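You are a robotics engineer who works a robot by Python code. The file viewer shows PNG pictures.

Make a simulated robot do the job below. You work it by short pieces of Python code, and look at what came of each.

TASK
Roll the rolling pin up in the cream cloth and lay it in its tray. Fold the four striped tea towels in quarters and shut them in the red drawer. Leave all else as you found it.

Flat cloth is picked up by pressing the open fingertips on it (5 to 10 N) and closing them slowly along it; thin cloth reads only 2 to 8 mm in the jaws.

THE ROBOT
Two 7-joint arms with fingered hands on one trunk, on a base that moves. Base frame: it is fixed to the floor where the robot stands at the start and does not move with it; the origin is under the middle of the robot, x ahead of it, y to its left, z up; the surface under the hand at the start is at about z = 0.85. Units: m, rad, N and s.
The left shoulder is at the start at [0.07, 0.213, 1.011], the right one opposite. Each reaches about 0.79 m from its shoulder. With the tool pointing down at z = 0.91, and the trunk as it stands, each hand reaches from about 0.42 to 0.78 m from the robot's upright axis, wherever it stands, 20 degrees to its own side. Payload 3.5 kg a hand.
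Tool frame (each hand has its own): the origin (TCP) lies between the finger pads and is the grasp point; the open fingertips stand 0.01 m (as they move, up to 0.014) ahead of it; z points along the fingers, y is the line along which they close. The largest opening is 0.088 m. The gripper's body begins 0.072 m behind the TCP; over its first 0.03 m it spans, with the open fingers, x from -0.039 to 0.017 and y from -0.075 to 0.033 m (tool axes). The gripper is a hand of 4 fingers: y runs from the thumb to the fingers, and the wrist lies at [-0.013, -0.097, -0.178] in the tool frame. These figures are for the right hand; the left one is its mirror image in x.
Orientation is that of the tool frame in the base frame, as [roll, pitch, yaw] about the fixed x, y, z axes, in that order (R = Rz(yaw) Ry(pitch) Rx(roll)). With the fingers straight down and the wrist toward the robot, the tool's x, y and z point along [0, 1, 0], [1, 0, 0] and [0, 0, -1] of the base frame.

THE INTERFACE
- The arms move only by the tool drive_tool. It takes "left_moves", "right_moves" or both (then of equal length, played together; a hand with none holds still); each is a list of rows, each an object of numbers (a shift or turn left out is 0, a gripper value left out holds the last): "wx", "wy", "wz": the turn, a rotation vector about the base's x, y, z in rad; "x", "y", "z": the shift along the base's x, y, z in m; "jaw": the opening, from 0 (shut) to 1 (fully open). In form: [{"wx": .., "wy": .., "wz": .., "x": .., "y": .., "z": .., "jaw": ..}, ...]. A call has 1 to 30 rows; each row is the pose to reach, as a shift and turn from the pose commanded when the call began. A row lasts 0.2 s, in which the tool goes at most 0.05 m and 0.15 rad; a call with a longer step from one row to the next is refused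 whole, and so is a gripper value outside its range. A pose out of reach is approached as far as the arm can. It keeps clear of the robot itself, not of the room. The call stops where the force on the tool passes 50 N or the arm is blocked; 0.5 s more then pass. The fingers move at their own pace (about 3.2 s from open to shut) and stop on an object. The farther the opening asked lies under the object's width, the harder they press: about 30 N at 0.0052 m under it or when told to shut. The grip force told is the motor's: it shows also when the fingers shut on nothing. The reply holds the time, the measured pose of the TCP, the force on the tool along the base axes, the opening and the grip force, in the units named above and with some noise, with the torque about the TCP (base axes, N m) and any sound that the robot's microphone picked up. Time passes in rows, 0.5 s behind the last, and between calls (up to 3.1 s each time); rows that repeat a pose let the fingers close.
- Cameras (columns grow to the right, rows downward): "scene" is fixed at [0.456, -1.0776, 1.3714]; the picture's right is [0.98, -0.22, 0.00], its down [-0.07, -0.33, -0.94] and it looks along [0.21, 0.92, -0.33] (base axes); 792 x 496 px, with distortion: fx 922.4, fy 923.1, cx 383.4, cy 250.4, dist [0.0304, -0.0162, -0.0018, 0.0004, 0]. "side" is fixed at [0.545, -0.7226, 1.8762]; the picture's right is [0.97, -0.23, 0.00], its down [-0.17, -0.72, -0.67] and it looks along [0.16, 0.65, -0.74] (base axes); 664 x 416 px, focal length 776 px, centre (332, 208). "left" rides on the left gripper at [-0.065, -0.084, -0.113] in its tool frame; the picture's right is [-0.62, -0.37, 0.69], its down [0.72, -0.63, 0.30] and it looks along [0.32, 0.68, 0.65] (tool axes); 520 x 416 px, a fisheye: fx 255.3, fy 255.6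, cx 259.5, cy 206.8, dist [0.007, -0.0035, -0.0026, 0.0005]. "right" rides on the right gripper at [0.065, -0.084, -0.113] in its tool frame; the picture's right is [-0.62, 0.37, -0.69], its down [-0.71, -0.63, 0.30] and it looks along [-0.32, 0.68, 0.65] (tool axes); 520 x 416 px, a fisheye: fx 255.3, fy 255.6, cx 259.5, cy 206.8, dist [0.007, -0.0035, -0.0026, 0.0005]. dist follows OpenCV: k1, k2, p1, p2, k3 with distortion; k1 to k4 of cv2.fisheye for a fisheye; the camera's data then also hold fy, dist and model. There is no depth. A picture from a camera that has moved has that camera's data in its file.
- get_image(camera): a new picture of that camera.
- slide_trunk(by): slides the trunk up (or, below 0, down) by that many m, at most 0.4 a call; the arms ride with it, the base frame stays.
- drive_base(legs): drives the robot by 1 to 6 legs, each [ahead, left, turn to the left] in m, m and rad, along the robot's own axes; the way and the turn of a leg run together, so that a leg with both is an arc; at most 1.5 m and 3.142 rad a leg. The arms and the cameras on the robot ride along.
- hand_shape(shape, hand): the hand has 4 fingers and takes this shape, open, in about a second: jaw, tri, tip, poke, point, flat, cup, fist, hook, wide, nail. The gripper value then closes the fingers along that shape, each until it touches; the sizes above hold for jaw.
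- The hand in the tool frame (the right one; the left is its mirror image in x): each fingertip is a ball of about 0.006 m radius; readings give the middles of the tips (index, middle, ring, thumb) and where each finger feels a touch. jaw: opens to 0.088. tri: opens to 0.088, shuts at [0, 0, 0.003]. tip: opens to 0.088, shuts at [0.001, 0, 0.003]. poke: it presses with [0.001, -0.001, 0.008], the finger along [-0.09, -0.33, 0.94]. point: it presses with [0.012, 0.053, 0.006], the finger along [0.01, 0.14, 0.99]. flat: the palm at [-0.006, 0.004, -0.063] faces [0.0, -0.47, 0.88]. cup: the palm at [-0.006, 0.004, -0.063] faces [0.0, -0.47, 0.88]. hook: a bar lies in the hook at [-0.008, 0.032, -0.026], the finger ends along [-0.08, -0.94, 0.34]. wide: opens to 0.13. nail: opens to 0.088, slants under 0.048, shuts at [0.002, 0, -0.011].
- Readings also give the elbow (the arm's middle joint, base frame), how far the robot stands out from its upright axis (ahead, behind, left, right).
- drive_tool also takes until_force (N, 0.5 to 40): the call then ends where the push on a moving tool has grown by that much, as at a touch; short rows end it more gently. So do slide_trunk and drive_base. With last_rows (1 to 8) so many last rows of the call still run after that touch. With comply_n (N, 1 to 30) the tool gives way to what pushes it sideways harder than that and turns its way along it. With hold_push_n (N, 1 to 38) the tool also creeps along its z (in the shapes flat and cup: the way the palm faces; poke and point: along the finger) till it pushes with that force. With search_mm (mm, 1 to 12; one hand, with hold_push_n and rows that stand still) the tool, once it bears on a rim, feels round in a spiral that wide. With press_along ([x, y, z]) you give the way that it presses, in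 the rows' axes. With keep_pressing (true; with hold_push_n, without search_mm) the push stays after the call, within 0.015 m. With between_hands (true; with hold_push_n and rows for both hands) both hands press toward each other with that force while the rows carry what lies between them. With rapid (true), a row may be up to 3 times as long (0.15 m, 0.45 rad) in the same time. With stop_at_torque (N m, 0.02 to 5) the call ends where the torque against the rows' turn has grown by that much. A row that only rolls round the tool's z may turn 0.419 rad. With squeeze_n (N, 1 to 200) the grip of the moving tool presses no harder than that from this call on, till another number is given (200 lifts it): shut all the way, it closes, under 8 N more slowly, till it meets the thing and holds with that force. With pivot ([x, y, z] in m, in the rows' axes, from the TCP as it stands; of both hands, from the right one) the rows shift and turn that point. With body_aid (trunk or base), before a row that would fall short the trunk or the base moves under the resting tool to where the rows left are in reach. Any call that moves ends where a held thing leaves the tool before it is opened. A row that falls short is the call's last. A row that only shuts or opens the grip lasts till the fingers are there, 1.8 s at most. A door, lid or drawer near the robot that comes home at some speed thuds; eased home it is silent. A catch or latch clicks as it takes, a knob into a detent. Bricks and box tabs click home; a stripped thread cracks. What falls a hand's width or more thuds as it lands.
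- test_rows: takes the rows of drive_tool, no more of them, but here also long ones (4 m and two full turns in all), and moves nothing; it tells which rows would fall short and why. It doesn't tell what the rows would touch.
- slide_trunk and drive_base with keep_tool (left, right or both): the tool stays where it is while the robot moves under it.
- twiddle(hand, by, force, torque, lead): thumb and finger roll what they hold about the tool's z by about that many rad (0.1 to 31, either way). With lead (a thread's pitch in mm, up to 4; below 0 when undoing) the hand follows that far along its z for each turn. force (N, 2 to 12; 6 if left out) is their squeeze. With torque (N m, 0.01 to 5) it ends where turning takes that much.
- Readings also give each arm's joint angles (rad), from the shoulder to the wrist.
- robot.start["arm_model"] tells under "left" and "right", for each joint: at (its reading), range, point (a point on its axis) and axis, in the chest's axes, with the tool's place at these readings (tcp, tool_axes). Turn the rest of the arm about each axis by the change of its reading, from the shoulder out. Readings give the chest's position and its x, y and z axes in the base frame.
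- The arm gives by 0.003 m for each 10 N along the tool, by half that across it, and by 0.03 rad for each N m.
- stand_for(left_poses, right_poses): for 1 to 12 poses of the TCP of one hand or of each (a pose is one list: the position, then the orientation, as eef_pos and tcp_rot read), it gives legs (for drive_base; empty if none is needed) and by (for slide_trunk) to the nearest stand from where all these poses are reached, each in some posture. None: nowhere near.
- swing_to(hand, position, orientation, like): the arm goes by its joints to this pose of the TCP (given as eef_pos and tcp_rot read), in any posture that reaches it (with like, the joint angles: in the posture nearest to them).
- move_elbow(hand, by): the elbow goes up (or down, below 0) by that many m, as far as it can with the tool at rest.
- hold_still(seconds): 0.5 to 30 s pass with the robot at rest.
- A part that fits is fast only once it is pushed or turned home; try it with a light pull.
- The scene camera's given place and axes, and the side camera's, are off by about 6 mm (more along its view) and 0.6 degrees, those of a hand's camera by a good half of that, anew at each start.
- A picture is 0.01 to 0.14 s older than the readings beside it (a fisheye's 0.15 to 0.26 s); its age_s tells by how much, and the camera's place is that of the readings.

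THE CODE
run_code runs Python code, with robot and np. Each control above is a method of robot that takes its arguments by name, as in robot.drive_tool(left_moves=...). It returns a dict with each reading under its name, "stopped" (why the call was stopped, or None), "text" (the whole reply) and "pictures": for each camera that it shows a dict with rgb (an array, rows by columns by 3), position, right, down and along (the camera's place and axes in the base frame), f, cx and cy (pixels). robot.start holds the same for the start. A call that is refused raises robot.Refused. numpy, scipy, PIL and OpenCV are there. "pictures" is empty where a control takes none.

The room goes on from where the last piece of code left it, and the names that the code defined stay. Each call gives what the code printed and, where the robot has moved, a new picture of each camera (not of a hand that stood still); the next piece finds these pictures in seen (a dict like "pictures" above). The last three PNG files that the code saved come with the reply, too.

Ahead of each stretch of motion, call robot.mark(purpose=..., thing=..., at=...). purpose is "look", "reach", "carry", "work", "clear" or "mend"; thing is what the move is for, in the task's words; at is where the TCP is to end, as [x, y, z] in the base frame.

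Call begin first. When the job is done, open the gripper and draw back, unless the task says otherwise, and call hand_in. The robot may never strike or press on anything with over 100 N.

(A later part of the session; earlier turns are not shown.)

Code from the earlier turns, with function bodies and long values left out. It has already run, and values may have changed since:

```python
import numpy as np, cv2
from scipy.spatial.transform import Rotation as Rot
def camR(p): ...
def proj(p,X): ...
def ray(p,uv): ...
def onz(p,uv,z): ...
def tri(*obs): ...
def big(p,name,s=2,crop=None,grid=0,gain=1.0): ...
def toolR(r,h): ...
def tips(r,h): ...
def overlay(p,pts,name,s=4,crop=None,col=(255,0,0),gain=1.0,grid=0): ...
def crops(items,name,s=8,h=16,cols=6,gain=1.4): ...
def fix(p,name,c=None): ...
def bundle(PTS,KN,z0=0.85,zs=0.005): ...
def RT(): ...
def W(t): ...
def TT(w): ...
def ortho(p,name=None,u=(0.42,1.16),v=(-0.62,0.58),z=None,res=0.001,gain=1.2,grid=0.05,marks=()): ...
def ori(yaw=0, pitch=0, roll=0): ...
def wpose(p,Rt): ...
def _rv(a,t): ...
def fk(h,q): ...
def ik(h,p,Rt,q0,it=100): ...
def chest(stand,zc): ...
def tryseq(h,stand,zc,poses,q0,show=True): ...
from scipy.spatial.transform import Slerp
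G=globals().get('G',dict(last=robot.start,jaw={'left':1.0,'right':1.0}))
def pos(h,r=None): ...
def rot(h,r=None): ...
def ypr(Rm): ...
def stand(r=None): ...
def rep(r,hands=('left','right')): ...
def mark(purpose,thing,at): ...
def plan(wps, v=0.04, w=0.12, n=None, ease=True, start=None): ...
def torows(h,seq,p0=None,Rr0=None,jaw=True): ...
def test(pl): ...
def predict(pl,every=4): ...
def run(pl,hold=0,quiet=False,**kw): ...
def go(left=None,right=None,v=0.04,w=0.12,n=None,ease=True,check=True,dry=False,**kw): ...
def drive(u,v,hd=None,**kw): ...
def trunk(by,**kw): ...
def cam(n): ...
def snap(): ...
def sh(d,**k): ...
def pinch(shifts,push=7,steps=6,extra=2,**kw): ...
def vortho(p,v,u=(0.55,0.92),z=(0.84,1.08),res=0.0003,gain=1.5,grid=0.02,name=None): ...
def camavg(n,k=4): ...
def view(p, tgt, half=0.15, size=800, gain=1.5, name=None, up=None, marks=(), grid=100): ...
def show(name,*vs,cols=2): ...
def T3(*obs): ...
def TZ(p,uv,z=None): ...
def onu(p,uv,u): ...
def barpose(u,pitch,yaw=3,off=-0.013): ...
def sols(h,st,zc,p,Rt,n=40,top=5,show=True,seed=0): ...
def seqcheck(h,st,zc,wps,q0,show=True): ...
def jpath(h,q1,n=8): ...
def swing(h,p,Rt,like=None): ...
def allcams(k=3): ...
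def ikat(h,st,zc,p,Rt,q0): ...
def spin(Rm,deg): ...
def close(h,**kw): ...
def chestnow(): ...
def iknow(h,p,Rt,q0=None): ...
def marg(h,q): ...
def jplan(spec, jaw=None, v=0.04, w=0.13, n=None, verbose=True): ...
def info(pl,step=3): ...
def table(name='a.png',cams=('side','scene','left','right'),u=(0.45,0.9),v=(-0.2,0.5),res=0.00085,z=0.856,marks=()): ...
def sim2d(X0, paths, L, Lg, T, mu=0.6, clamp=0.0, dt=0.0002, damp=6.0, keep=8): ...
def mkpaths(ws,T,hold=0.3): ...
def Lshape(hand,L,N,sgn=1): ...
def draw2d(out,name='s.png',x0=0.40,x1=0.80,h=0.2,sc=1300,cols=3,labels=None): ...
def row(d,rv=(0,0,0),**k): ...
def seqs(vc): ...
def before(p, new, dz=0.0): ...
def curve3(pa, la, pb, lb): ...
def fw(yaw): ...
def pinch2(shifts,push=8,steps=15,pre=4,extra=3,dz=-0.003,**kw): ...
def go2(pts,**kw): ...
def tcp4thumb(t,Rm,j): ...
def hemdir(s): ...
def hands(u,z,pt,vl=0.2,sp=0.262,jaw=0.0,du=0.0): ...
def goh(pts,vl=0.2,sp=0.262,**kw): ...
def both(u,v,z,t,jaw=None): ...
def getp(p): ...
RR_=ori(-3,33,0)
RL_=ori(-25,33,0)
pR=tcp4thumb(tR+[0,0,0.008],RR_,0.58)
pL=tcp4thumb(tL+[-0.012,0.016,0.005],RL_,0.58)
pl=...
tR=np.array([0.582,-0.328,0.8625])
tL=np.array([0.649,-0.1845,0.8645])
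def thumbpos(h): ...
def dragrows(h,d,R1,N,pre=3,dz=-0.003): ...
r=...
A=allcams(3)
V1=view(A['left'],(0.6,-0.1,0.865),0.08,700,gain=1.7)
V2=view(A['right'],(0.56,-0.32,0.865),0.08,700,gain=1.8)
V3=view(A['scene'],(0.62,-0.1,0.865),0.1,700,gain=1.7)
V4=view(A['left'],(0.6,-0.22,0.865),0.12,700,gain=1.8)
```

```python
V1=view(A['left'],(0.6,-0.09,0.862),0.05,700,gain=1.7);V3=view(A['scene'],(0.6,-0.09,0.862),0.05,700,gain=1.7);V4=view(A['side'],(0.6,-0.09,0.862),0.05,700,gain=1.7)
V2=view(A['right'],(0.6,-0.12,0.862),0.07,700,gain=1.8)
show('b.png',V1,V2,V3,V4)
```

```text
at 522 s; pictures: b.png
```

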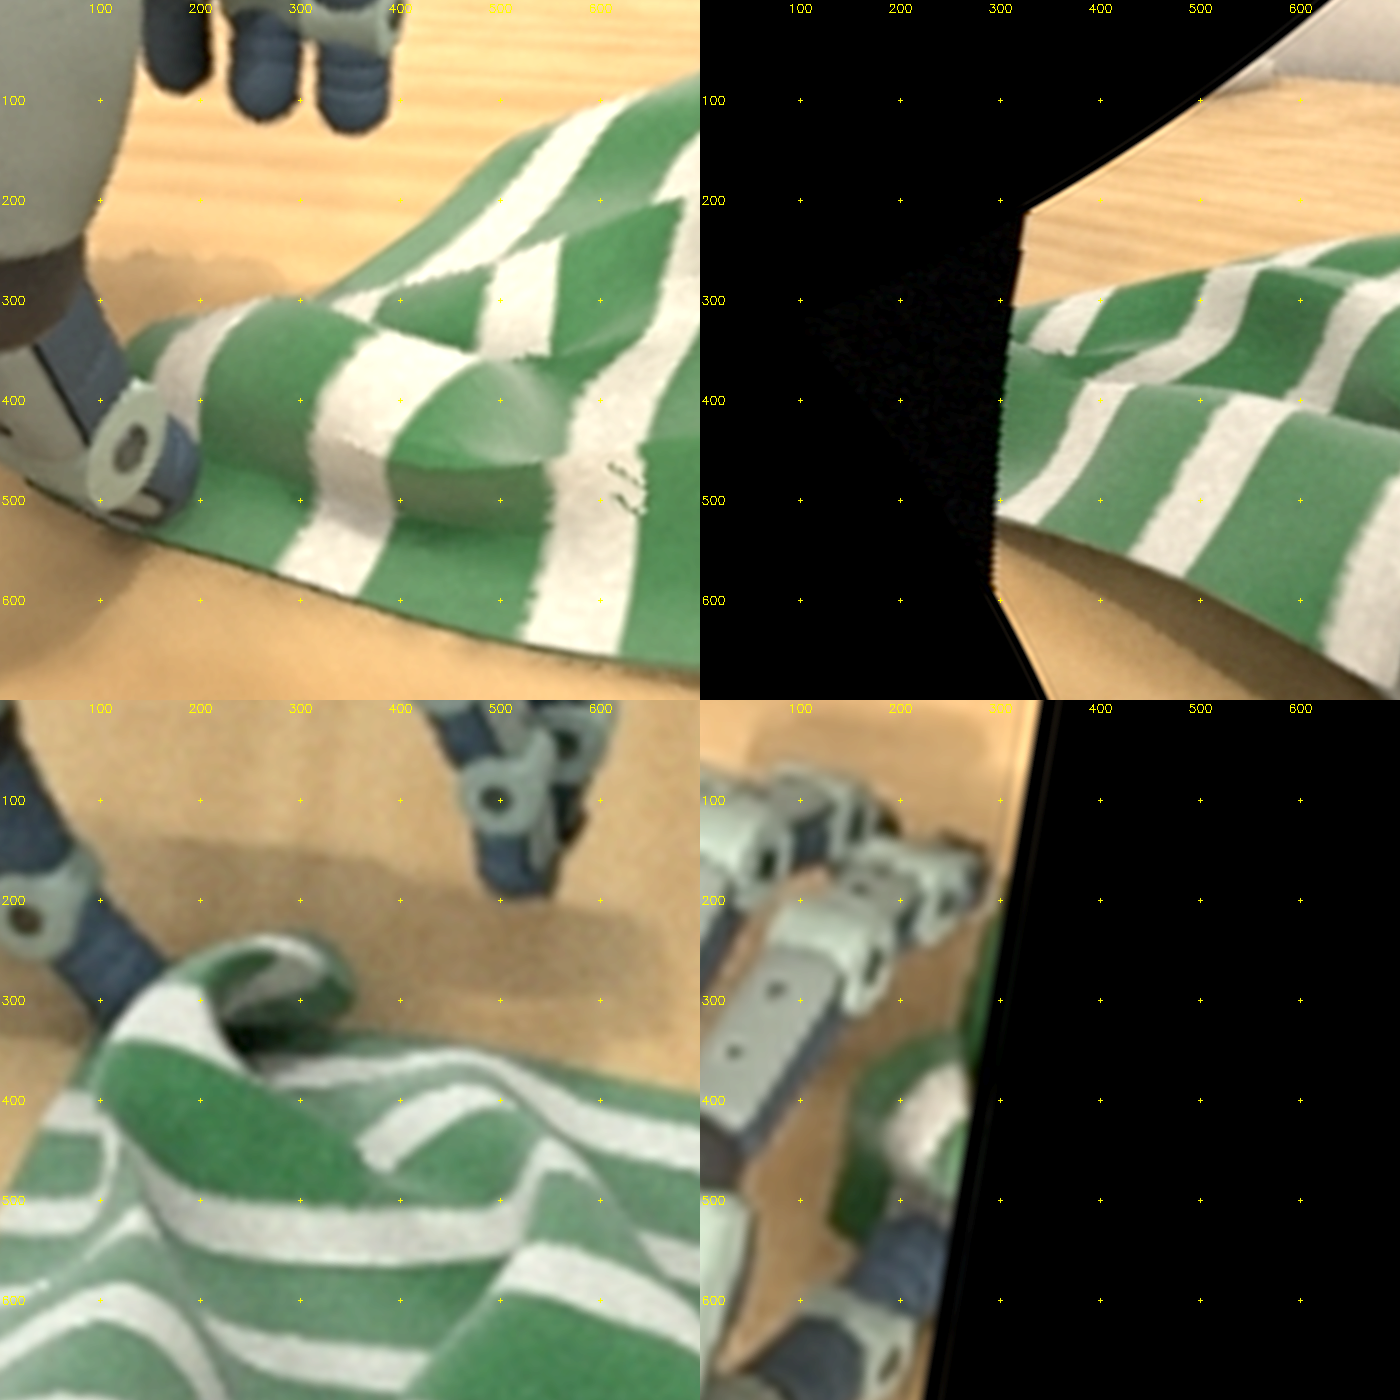

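```python
for p in [(330,330),(420,340),(520,358),(690,390)]: print('long edge',TZ(V3,p,0.855))
for p in [(330,297),(400,255),(470,180),(520,135)]: print('long edge L',TZ(V1,p,0.856))
for p in [(27,482),(140,530),(280,572),(355,596),(525,640),(690,665)]: print('hem',TZ(V1,p,0.8545))
print('loop',T3((V1,(255,300)),(V3,(275,238))))
VA=view(A['right'],(0.575,-0.335,0.862),0.06,700,gain=1.9); VB=view(A['left'],(0.575,-0.32,0.862),0.09,700,gain=1.7)
show('b.png',VA,VB)
```

```text
long edge [ 0.5959 -0.0727  0.855 ]
long edge [ 0.6092 -0.0746  0.855 ]
long edge [ 0.6239 -0.0788  0.855 ]
long edge [ 0.6487 -0.0861  0.855 ]
long edge L [ 0.6267 -0.0805  0.856 ]
long edge L [ 0.6456 -0.0889  0.856 ]
long edge L [ 0.6852 -0.0962  0.856 ]
long edge L [ 0.7159 -0.1037  0.856 ]
hem [ 0.5697 -0.0541  0.8545]
hem [ 0.5638 -0.0721  0.8545]
hem [ 0.5603 -0.0908  0.8545]
hem [ 0.5583 -0.1002  0.8545]
hem [ 0.5557 -0.1196  0.8545]
hem [ 0.5559 -0.1368  0.8545]
loop (array([ 0.5886, -0.08  ,  0.8744]), [0.0001, 0.0001])
at 522 s; pictures: b.png
```

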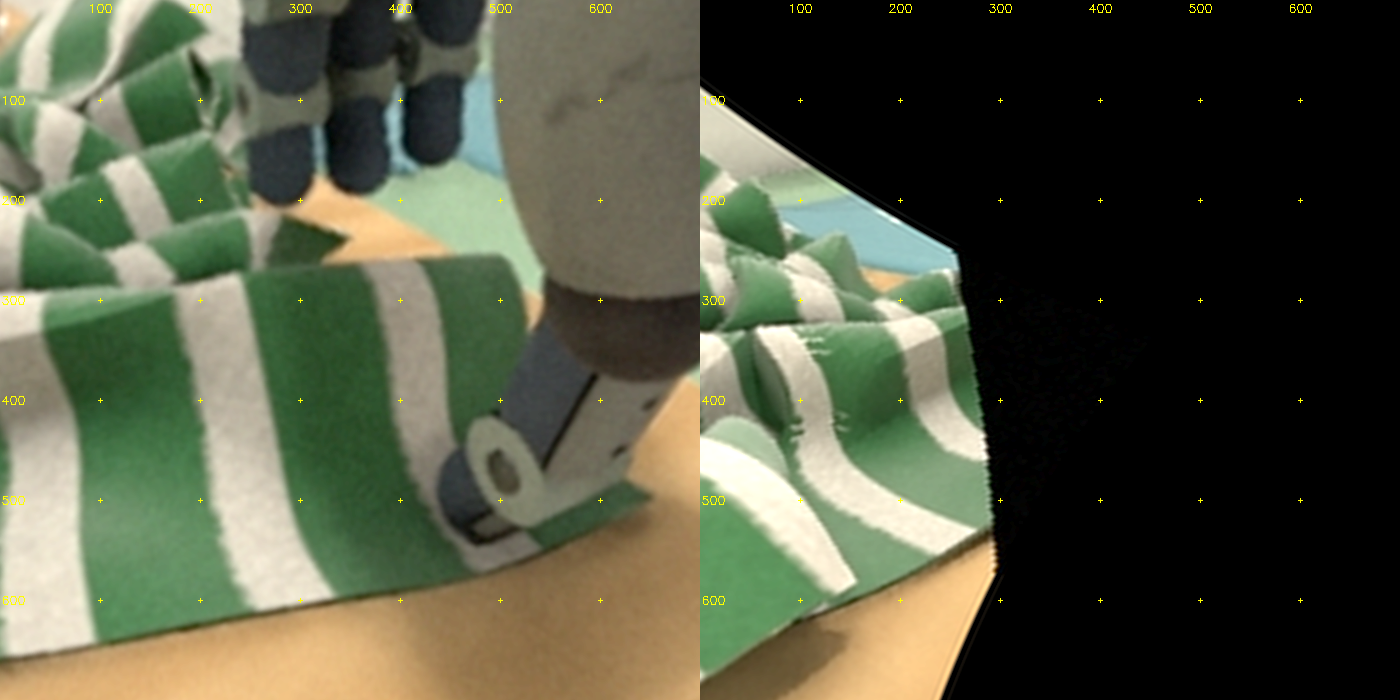

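```python
mark('work','green tea towel',(0.596,-0.087,0.868))
r=robot.drive_tool(left_moves=dragrows('left',(0.001,0,0),ori(-29,9),6,pre=0,dz=0),right_moves=dragrows('right',(0.001,0,0),ori(3,9),6,pre=0,dz=0),hold_push_n=4,press_along=[0,0,-1]); rep(r)
A=allcams(3)
print(TT(tips(r,'left')).round(4),TT(tips(r,'right')).round(4))
V1=view(A['left'],(0.6,-0.09,0.862),0.06,700,gain=1.7);V2=view(A['right'],(0.57,-0.33,0.862),0.06,700,gain=1.8)
V3=view(A['scene'],(0.6,-0.09,0.862),0.06,700,gain=1.7);V4=view(A['left'],(0.58,-0.3,0.865),0.08,700,gain=1.8)
show('b.png',V1,V2,V3,V4)
```

```text
t=524.2 stopped: None | stand [ 0.032 -0.119  7.876] zc 1.153
   * left joints allow a turn about the tool's z of : [1.745, -1.396]
   * right joints allow a turn about the tool's z of : [4.189, -3.665]
   left [ 0.5988 -0.0863  0.8712] ypr [-28.7   8.9   0.4] w 0.0545 g 8.0 F [ 0.2 -0.2  1.5] elb [0.35 0.14 1.24] q [ 1.94  0.06  0.7   1.58  0.22  0.28 -0.68]
   right [ 0.5673 -0.3304  0.8677] ypr [ 3.3  8.7 -0.4] w 0.0515 g 0.0 F [-1.2  0.9  0.5] elb [ 0.33 -0.52  1.23] q [ 2.15  0.93  0.49  2.13  0.46  0.7  -0.64]
[[ 0.6227 -0.1062  0.8729]
 [ 0.6302 -0.0924  0.8731]
 [ 0.6367 -0.0814  0.8762]
 [ 0.5707 -0.0706  0.863 ]] [[ 0.598  -0.3237  0.8696]
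 [ 0.5989 -0.3384  0.8692]
 [ 0.5992 -0.3524  0.8715]
 [ 0.535  -0.3316  0.8606]]
at 526 s; pictures: scene, right, left, side, b.png
```

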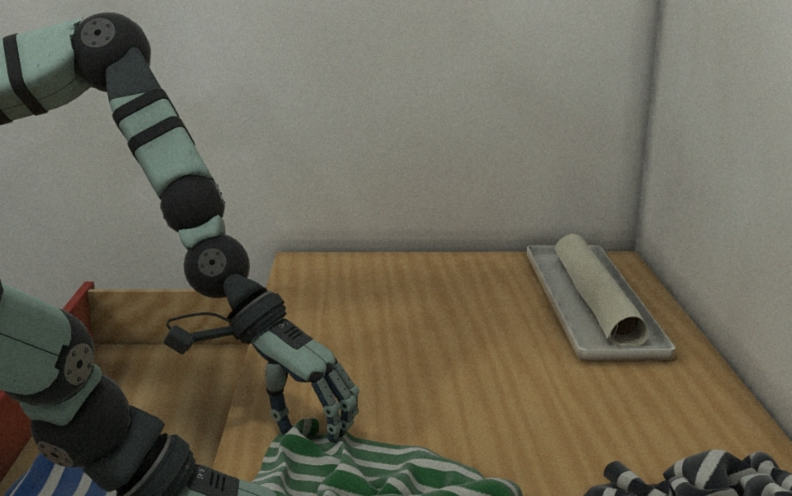

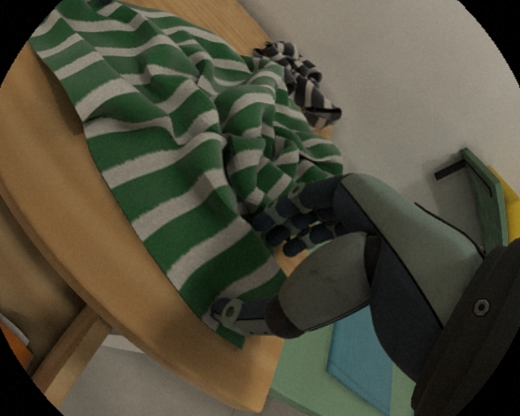

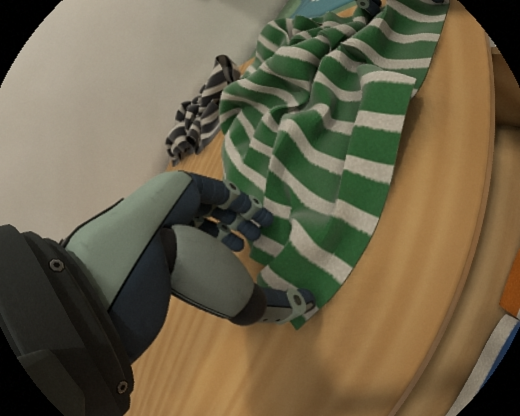

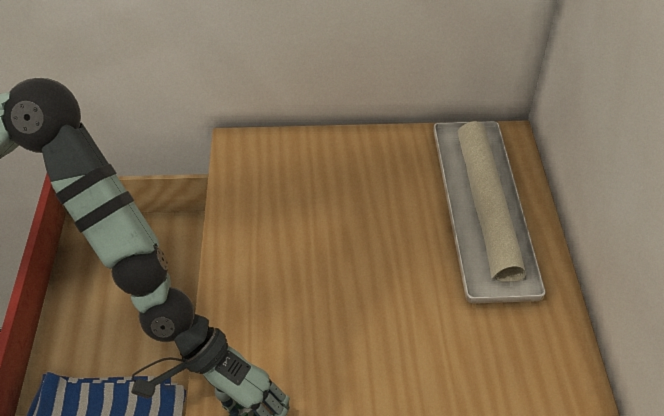

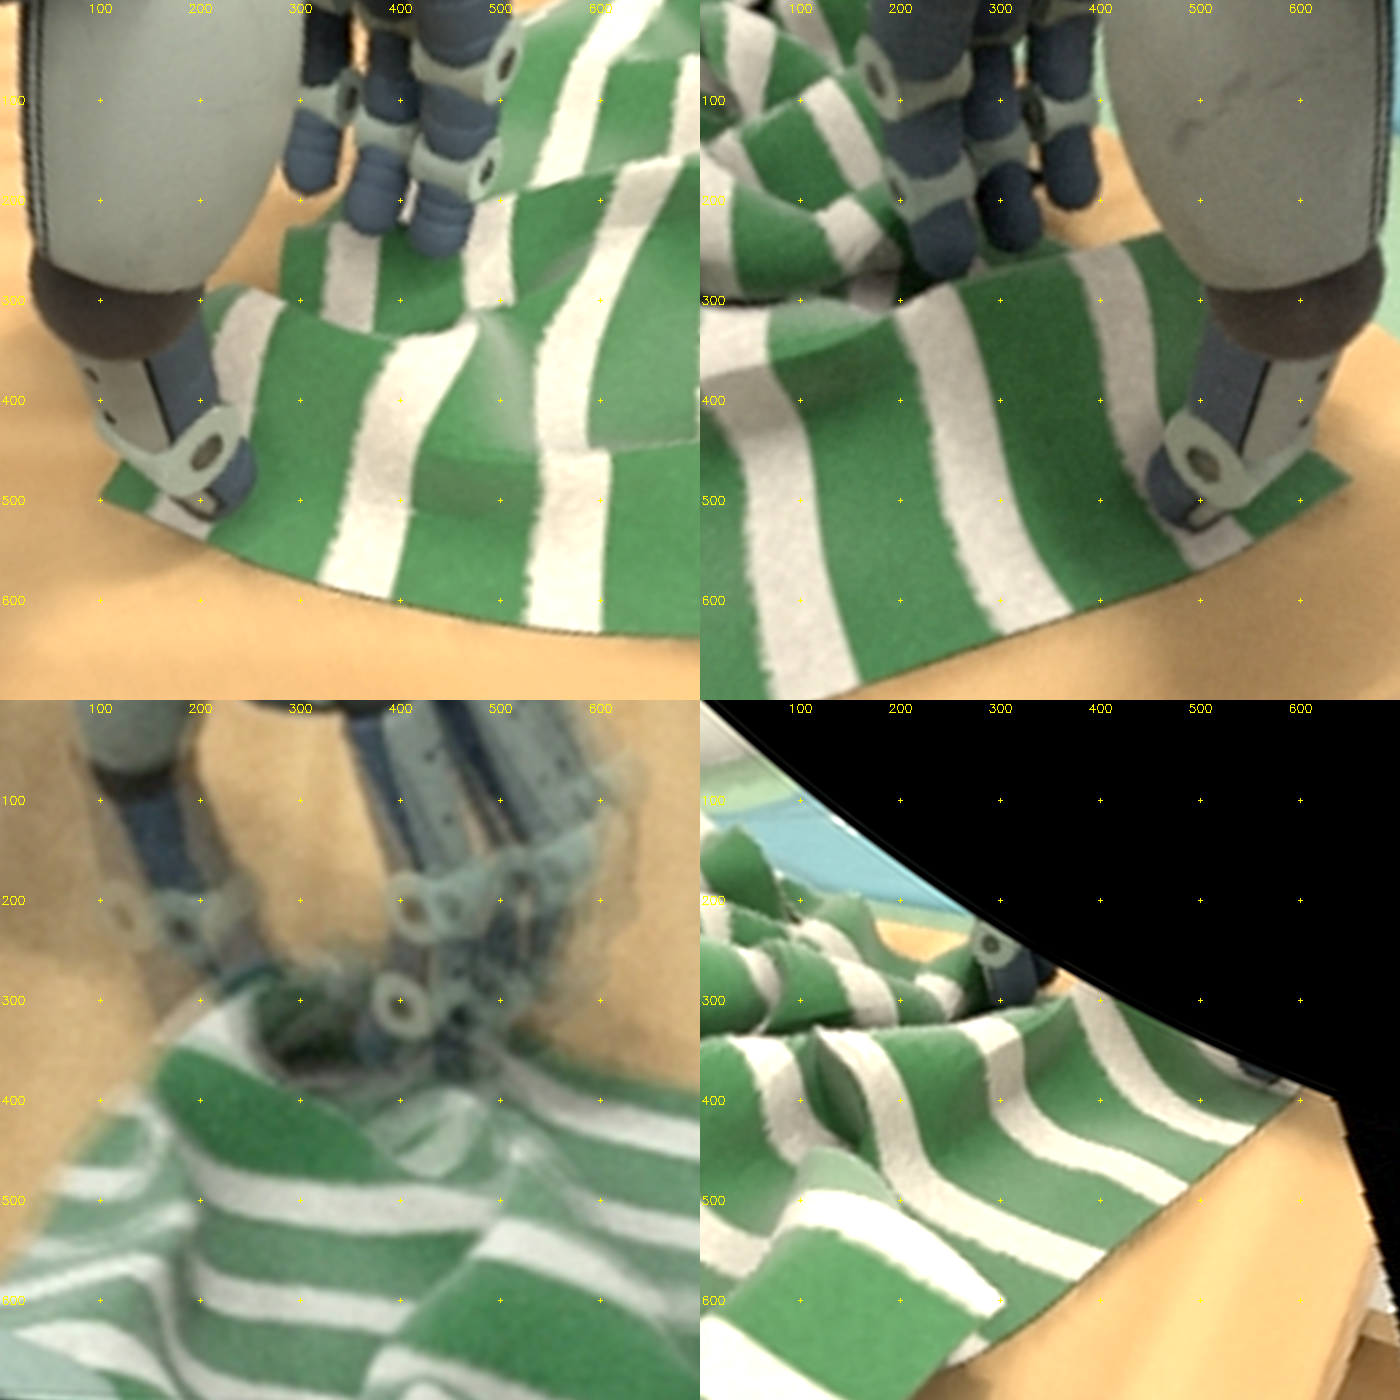

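```python
def pivrows(h,steps,dz=-0.002):
    # steps: [(thumb shift, R, jaw, nrows)] ; thumb is the pivot
    t0=thumbpos(h); seq=[]; pR,pj,pd=rot(h),G['jaw'][h],np.zeros(3)
    for d,R1,j,n in steps:
        sl=Slerp([0,1],Rot.from_matrix([pR,R1])); d=np.array(d,float)
        for i in range(n):
            s=(i+1)/n; Rm=sl(s).as_matrix(); jj=pj+(j-pj)*s; seq.append((tcp4thumb(t0+pd+(d-pd)*s+[0,0,dz],Rm,jj),Rm,jj))
        pR,pj,pd=R1,j,d
    G['jaw'][h]=pj
    return torows(h,seq)
mark('work','green tea towel',(0.61,-0.094,0.864))
z3=(0,0,0)
r=robot.drive_tool(left_moves=pivrows('left',[(z3,ori(-29,1),0.58,3),(z3,ori(-29,1),0.58,2),(z3,ori(-27,1.8),0.9,7)]),right_moves=pivrows('right',[(z3,ori(3,1),0.58,3),(z3,ori(3,1),0.58,2),(z3,ori(3,1.8),0.9,7)]),hold_push_n=5,press_along=[0,0,-1]); rep(r)
A=allcams(1);A=allcams(2)
print(TT(tips(r,'left')).round(4),TT(tips(r,'right')).round(4))
V1=view(A['left'],(0.61,-0.09,0.862),0.07,700,gain=1.7);V2=view(A['right'],(0.58,-0.33,0.862),0.07,700,gain=1.8)
V3=view(A['scene'],(0.61,-0.09,0.862),0.07,700,gain=1.7);V4=view(A['left'],(0.58,-0.3,0.865),0.08,700,gain=1.8)
show('b.png',V1,V2,V3,V4)
```

```text
t=529.1 stopped: None | stand [ 0.032 -0.119  7.876] zc 1.153
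   * left joints allow a turn about the tool's z of : [1.222, -1.047]
   * right joints allow a turn about the tool's z of : [4.014, -4.014]
   left [ 0.6122 -0.0925  0.8645] ypr [-27.    2.   -0.1] w 0.0861 g 4.9 F [ 0.3 -0.5  4.3] elb [0.36 0.11 1.23] q [ 1.91 -0.03  0.71  1.4   0.33  0.08 -0.62]
   right [ 0.5817 -0.33    0.8617] ypr [3.1 2.  0.3] w 0.0775 g 9.2 F [-1.4  0.7  4.9] elb [ 0.35 -0.5   1.24] q [ 2.13  0.85  0.52  1.99  0.53  0.49 -0.56]
[[ 0.6507 -0.1168  0.8626]
 [ 0.6585 -0.1065  0.863 ]
 [ 0.6642 -0.0925  0.8652]
 [ 0.5673 -0.0693  0.8612]] [[ 0.6242 -0.3226  0.8593]
 [ 0.6259 -0.337   0.8604]
 [ 0.627  -0.3506  0.8628]
 [ 0.5325 -0.3332  0.8575]]
at 531 s; pictures: scene, right, left, side, b.png
```

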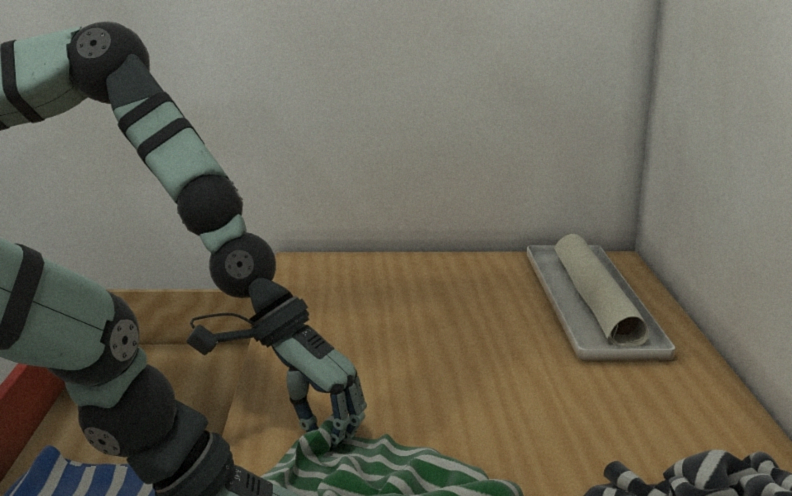

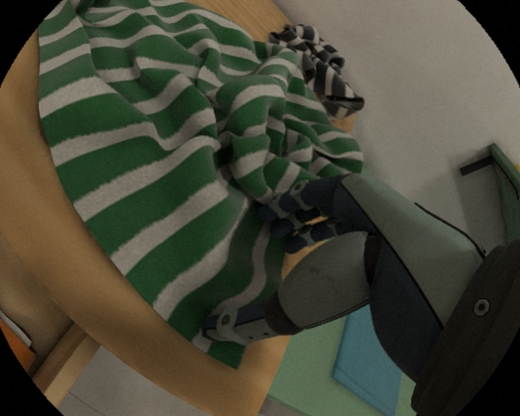

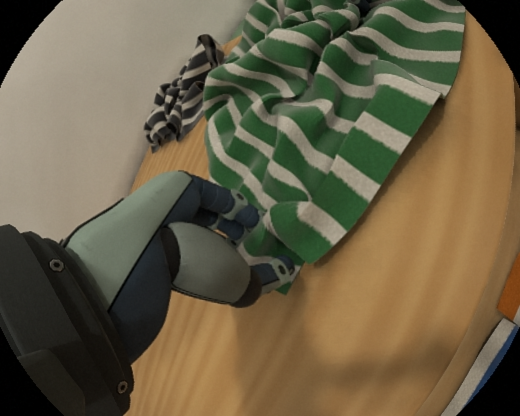

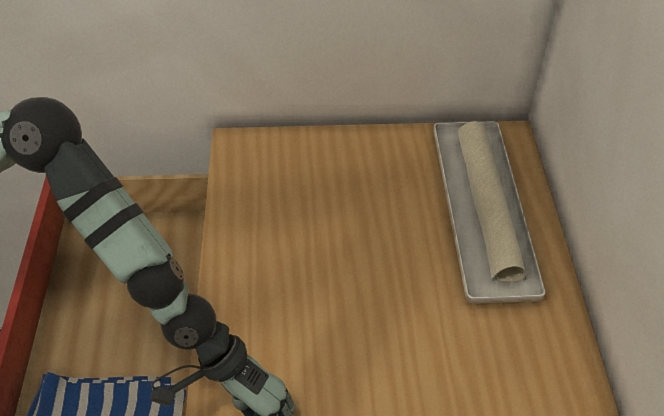

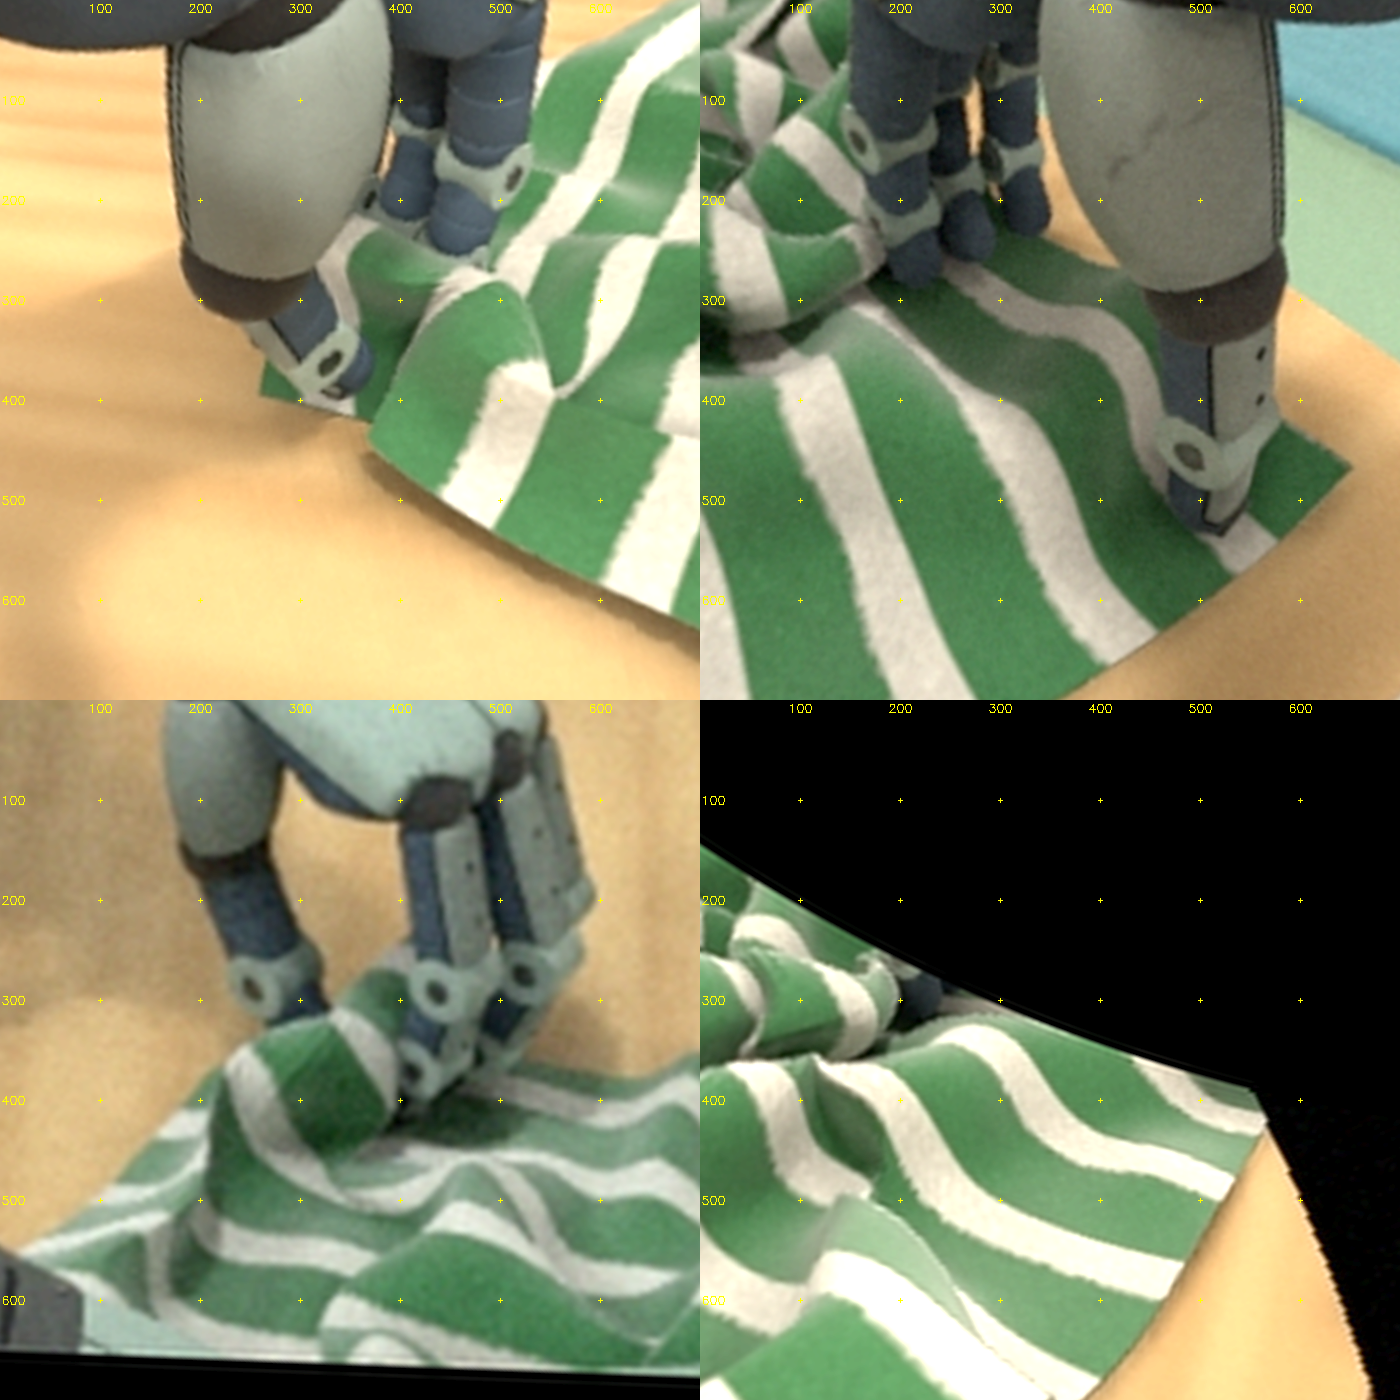

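```python
print(r['text'][:1500])
rr=robot.get_image(camera='left'); print({k:v for k,v in rr.items() if k not in ('pictures','text')}); print(rr['text'])
ims=[view(cam('left'),(0.61,-0.09,0.862),0.07,450,gain=1.7) for _ in range(3)]
show('b.png',*ims,cols=3)
```

```text
clock: 529.1
left_eef_pos: [0.5811, -0.2137, 0.8645]
left_tcp_rot: [3.107, 0.002, 0.897]
left_contact_force: [0.2, -0.6, 4.3]
left_ft_torque: [0.16, 0.04, 0.05]
left_width: 0.0861
left_grip_force: 4.9
left_shape: jaw
left_fingertips: [[-0.0042, 0.0453, 0.0035], [0.0085, 0.0475, 0.0031], [0.0236, 0.0463, 0.0009], [0.0003, -0.0506, 0.0016]]
left_joint angles: [1.909, -0.031, 0.714, 1.4, 0.328, 0.079, -0.618]
left_elbow: [0.3719, 0.0391, 1.23]
right_eef_pos: [0.5035, -0.4402, 0.8617]
right_tcp_rot: [3.107, -0.005, 1.423]
right_contact_force: [-1.2, 1.0, 4.9]
right_ft_torque: [-0.08, 0.08, -0.07]
right_width: 0.0775
right_grip_force: 9.2
right_shape: jaw
right_fingertips: [[0.005, 0.0427, 0.0039], [-0.0094, 0.0437, 0.0028], [-0.0231, 0.0441, 0.0003], [-0.0006, -0.0495, 0.0025]]
right_joint angles: [2.133, 0.848, 0.524, 1.993, 0.534, 0.49, -0.564]
right_elbow: [0.239, -0.5628, 1.2421]
left joints allow a turn about the tool's z of: [1.222, -1.047]
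right joints allow a turn about the tool's z of: [4.014, -4.014]
trunk travel left (down, up): [-0.716, 0.124]
robot x, y, heading: [0.0071, -0.1226, -0.065]
stands out: [0.64, 0.26, 0.28, 0.5]
chest position: [0.01, -0.126, 1.1531]
chest axes: [[0.9983, -0.059, -0.0026], [0.059, 0.9983, 0.0011], [0.0025, -0.0013, 1.0]]
{'stopped': None, 'taken': ''}
taken
at 531 s; pictures: b.png
```

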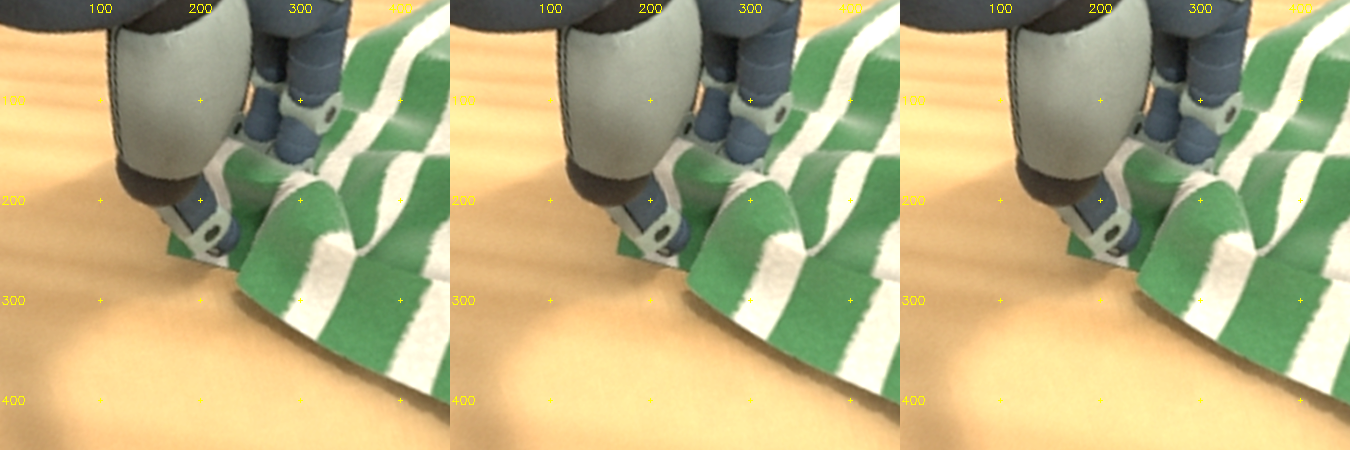

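```python
r=robot.hold_still(seconds=0.5); rep(r)
print(r['left_fingertips'],r['right_fingertips'])
print(TT(tips(r,'left')).round(4),TT(tips(r,'right')).round(4))
A=allcams(3)
V1=view(A['left'],(0.605,-0.09,0.868),0.04,700,gain=1.7);V3=view(A['scene'],(0.605,-0.09,0.868),0.04,700,gain=1.7)
V2=view(A['right'],(0.6,-0.11,0.868),0.06,700,gain=1.8);V4=view(A['side'],(0.605,-0.08,0.868),0.04,700,gain=1.8)
show('b.png',V1,V3,V2,V4)
```

```text
t=531.3 stopped: None | stand [ 0.032 -0.119  7.876] zc 1.153
   * left_mean force : [0.22, -0.55, 4.68]
   * right_mean force : [-0.18, 0.63, 4.62]
   left [ 0.6128 -0.0929  0.865 ] ypr [-27.    2.1  -0.1] w 0.0152 g 1.0 F [ 0.3 -0.4  4.7] elb [0.36 0.11 1.23] q [ 1.91 -0.03  0.72  1.4   0.33  0.08 -0.62]
   right [ 0.5824 -0.3296  0.8626] ypr [3.  1.9 0.3] w 0.0686 g 0.5 F [-0.3  0.4  4.5] elb [ 0.35 -0.5   1.24] q [ 2.13  0.85  0.52  1.99  0.54  0.48 -0.56]
[[-0.0048, 0.013, 0.0032], [0.0093, 0.0129, 0.0025], [0.0228, 0.009, -0.0005], [-0.0001, -0.0095, 0.0013]] [[0.0053, 0.039, 0.0034], [-0.0103, 0.038, 0.0036], [-0.0232, 0.0336, -0.0003], [0.0004, -0.0433, 0.0034]]
[[ 0.6223 -0.1031  0.8623]
 [ 0.6286 -0.0905  0.863 ]
 [ 0.6311 -0.0766  0.8658]
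 [ 0.6043 -0.0887  0.8634]] [[ 0.6211 -0.3223  0.8605]
 [ 0.621  -0.3379  0.8602]
 [ 0.6171 -0.351   0.8639]
 [ 0.5392 -0.3315  0.8578]]
at 531 s; pictures: scene, side, b.png
```

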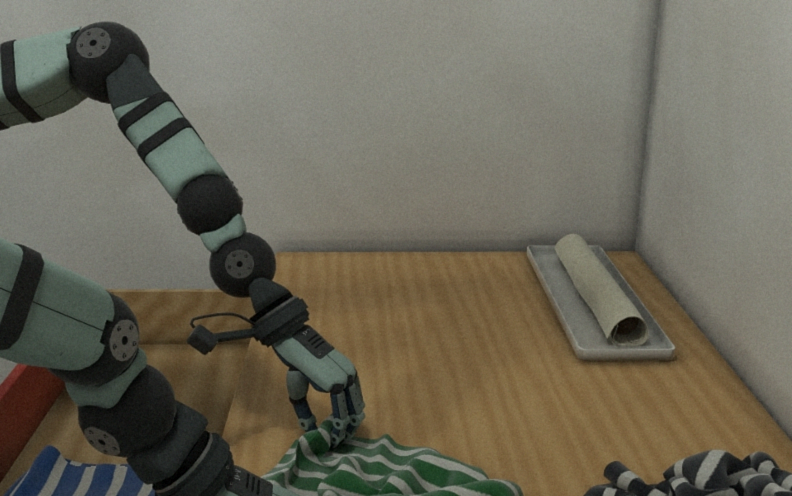

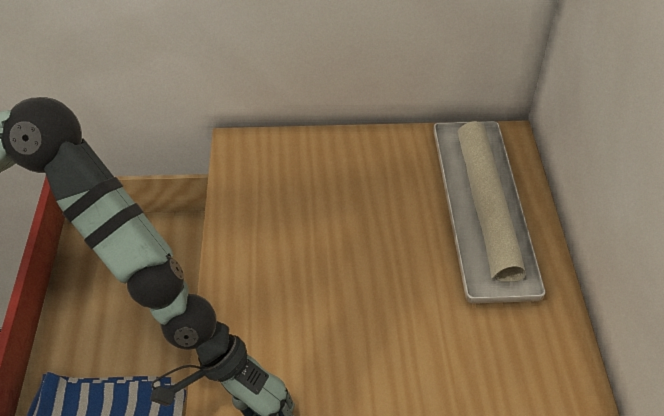

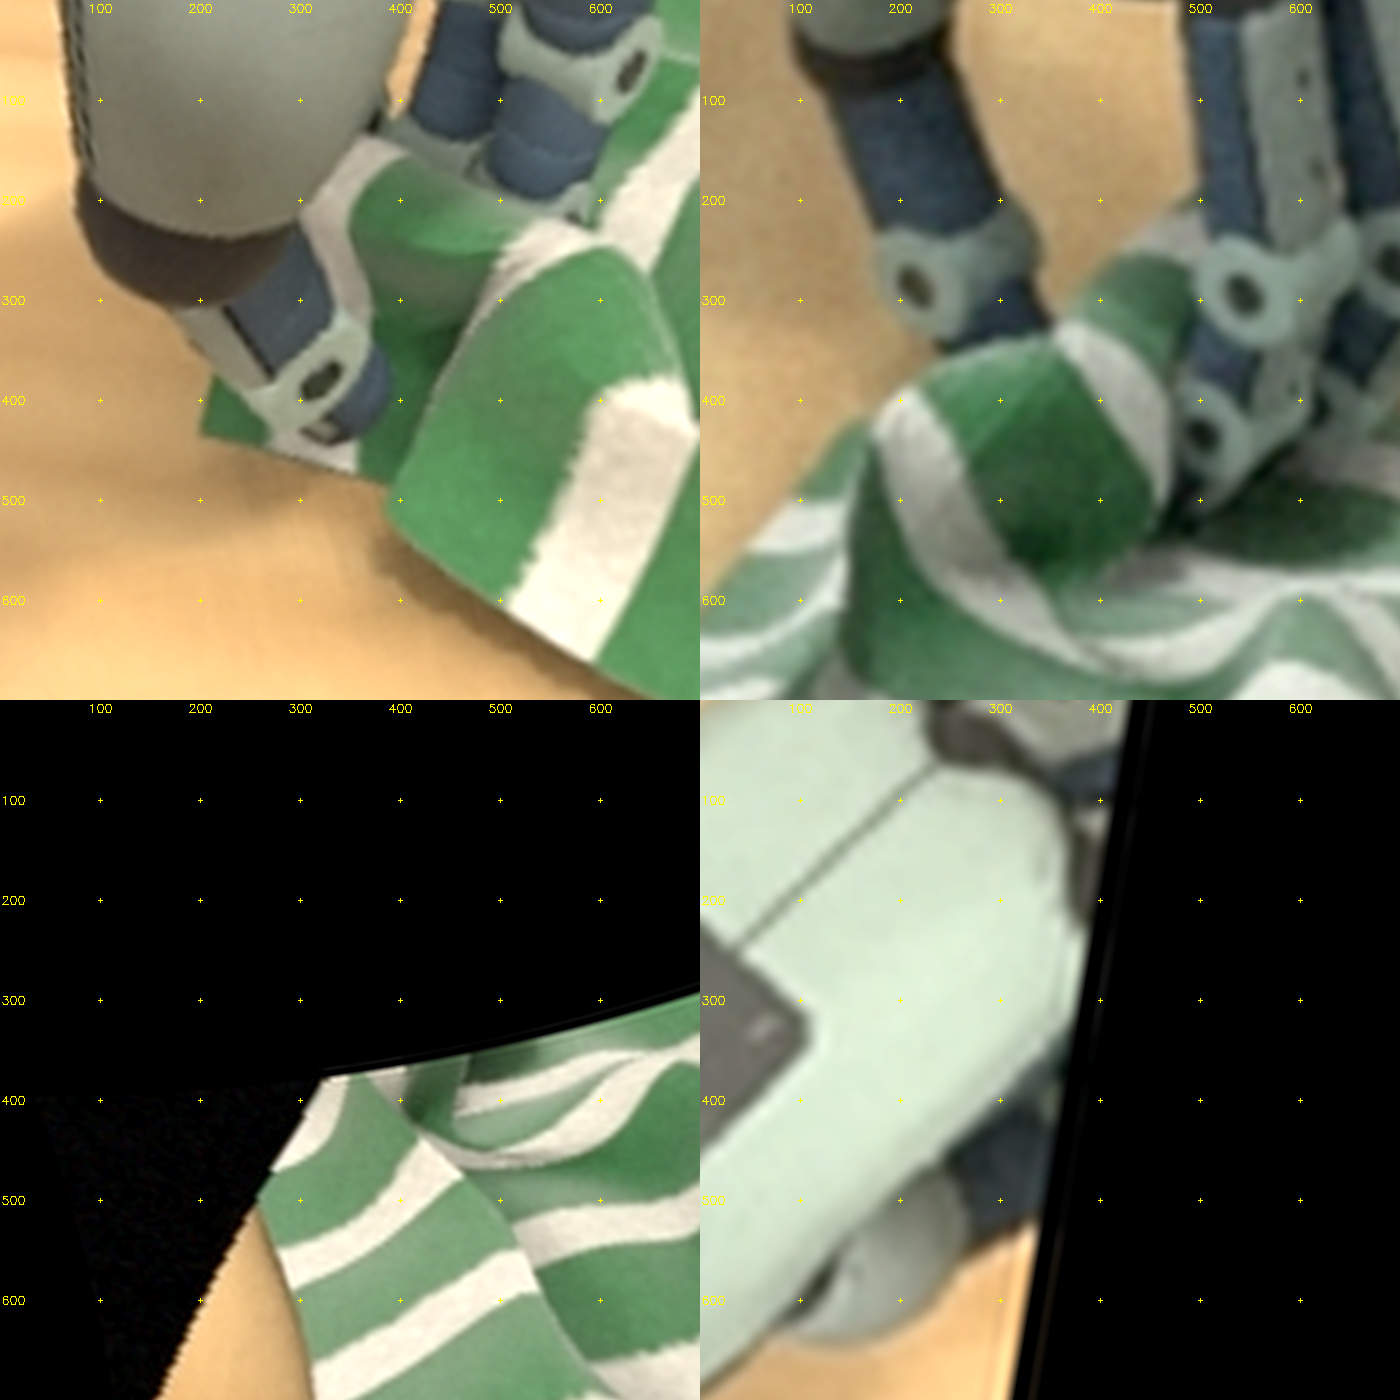

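```python
G['jaw']['right']=0.8; G['jaw']['left']=0.17
mark('reach','green tea towel',(0.568,-0.33,0.862))
rr_=pivrows('right',[(z3,ori(3,13),0.74,3),(z3,ori(3,13),0.56,3),(z3,ori(3,0.5),0.56,3)],dz=-0.001)
r=robot.drive_tool(right_moves=rr_,hold_push_n=4,press_along=[0,0,-1]); rep(r)
G['jaw']['right']=0.56
mvL=[sh([0,0,-0.002],jaw=0.17)]*3+[sh([0,0,-0.002],jaw=j) for j in (0.13,0.09,0.05,0.0)]+[sh([0,0,-0.002],jaw=0.0)]*8
mvR=[sh([0,0,-0.002],jaw=0.56)]*3+[sh([0,0,-0.002],jaw=0.56*(1-(i+1)/10)) for i in range(10)]+[sh([0,0,-0.002],jaw=0.0)]*2
r=robot.drive_tool(left_moves=mvL,right_moves=mvR,hold_push_n=7.5); rep(r); G['jaw']={'left':0.0,'right':0.0}
A=allcams(2)
V1=view(A['left'],pos('left'),0.05,700,gain=1.7);V2=view(A['right'],pos('right'),0.05,700,gain=1.8)
show('b.png',V1,V2)
```

```text
t=533.6 stopped: None | stand [ 0.032 -0.119  7.876] zc 1.153
   * right joints allow a turn about the tool's z of : [3.84, -4.014]
   left [ 0.6128 -0.093   0.8652] ypr [-27.    2.1  -0.1] w 0.0155 g 0.7 F [-0.  -0.3  5.6] elb [0.36 0.11 1.23] q [ 1.91 -0.03  0.72  1.4   0.33  0.08 -0.62]
   right [ 0.5709 -0.3305  0.8626] ypr [ 3.   0.8 -0.2] w 0.0535 g 19.1 F [-0.8  0.3  1. ] elb [ 0.35 -0.5   1.25] q [ 2.16  0.84  0.51  2.03  0.56  0.49 -0.54]
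t=534.6 stopped: stopped in row 1 (right hand): the held thing left the tool; the commanded pose is now the measured one | stand [ 0.032 -0.119  7.876] zc 1.153
   * left joints allow a turn about the tool's z of : [1.222, -1.047]
   * right joints allow a turn about the tool's z of : [3.84, -4.014]
   * stopped in row 1 (right hand) : the held thing left the tool; the commanded pose is now the measured one
   left [ 0.6134 -0.0933  0.866 ] ypr [-27.    1.9  -0.1] w 0.0152 g 0.0 F [ 0.3 -0.8  2.8] elb [0.36 0.11 1.23] q [ 1.92 -0.03  0.72  1.4   0.33  0.07 -0.62]
   right [ 0.5718 -0.3298  0.8627] ypr [ 3.1  0.7 -0.1] w 0.0488 g 0.1 F [-0.8  0.9  0.9] elb [ 0.35 -0.5   1.25] q [ 2.16  0.84  0.51  2.03  0.56  0.48 -0.53]
at 535 s; pictures: scene, right, side, b.png
```

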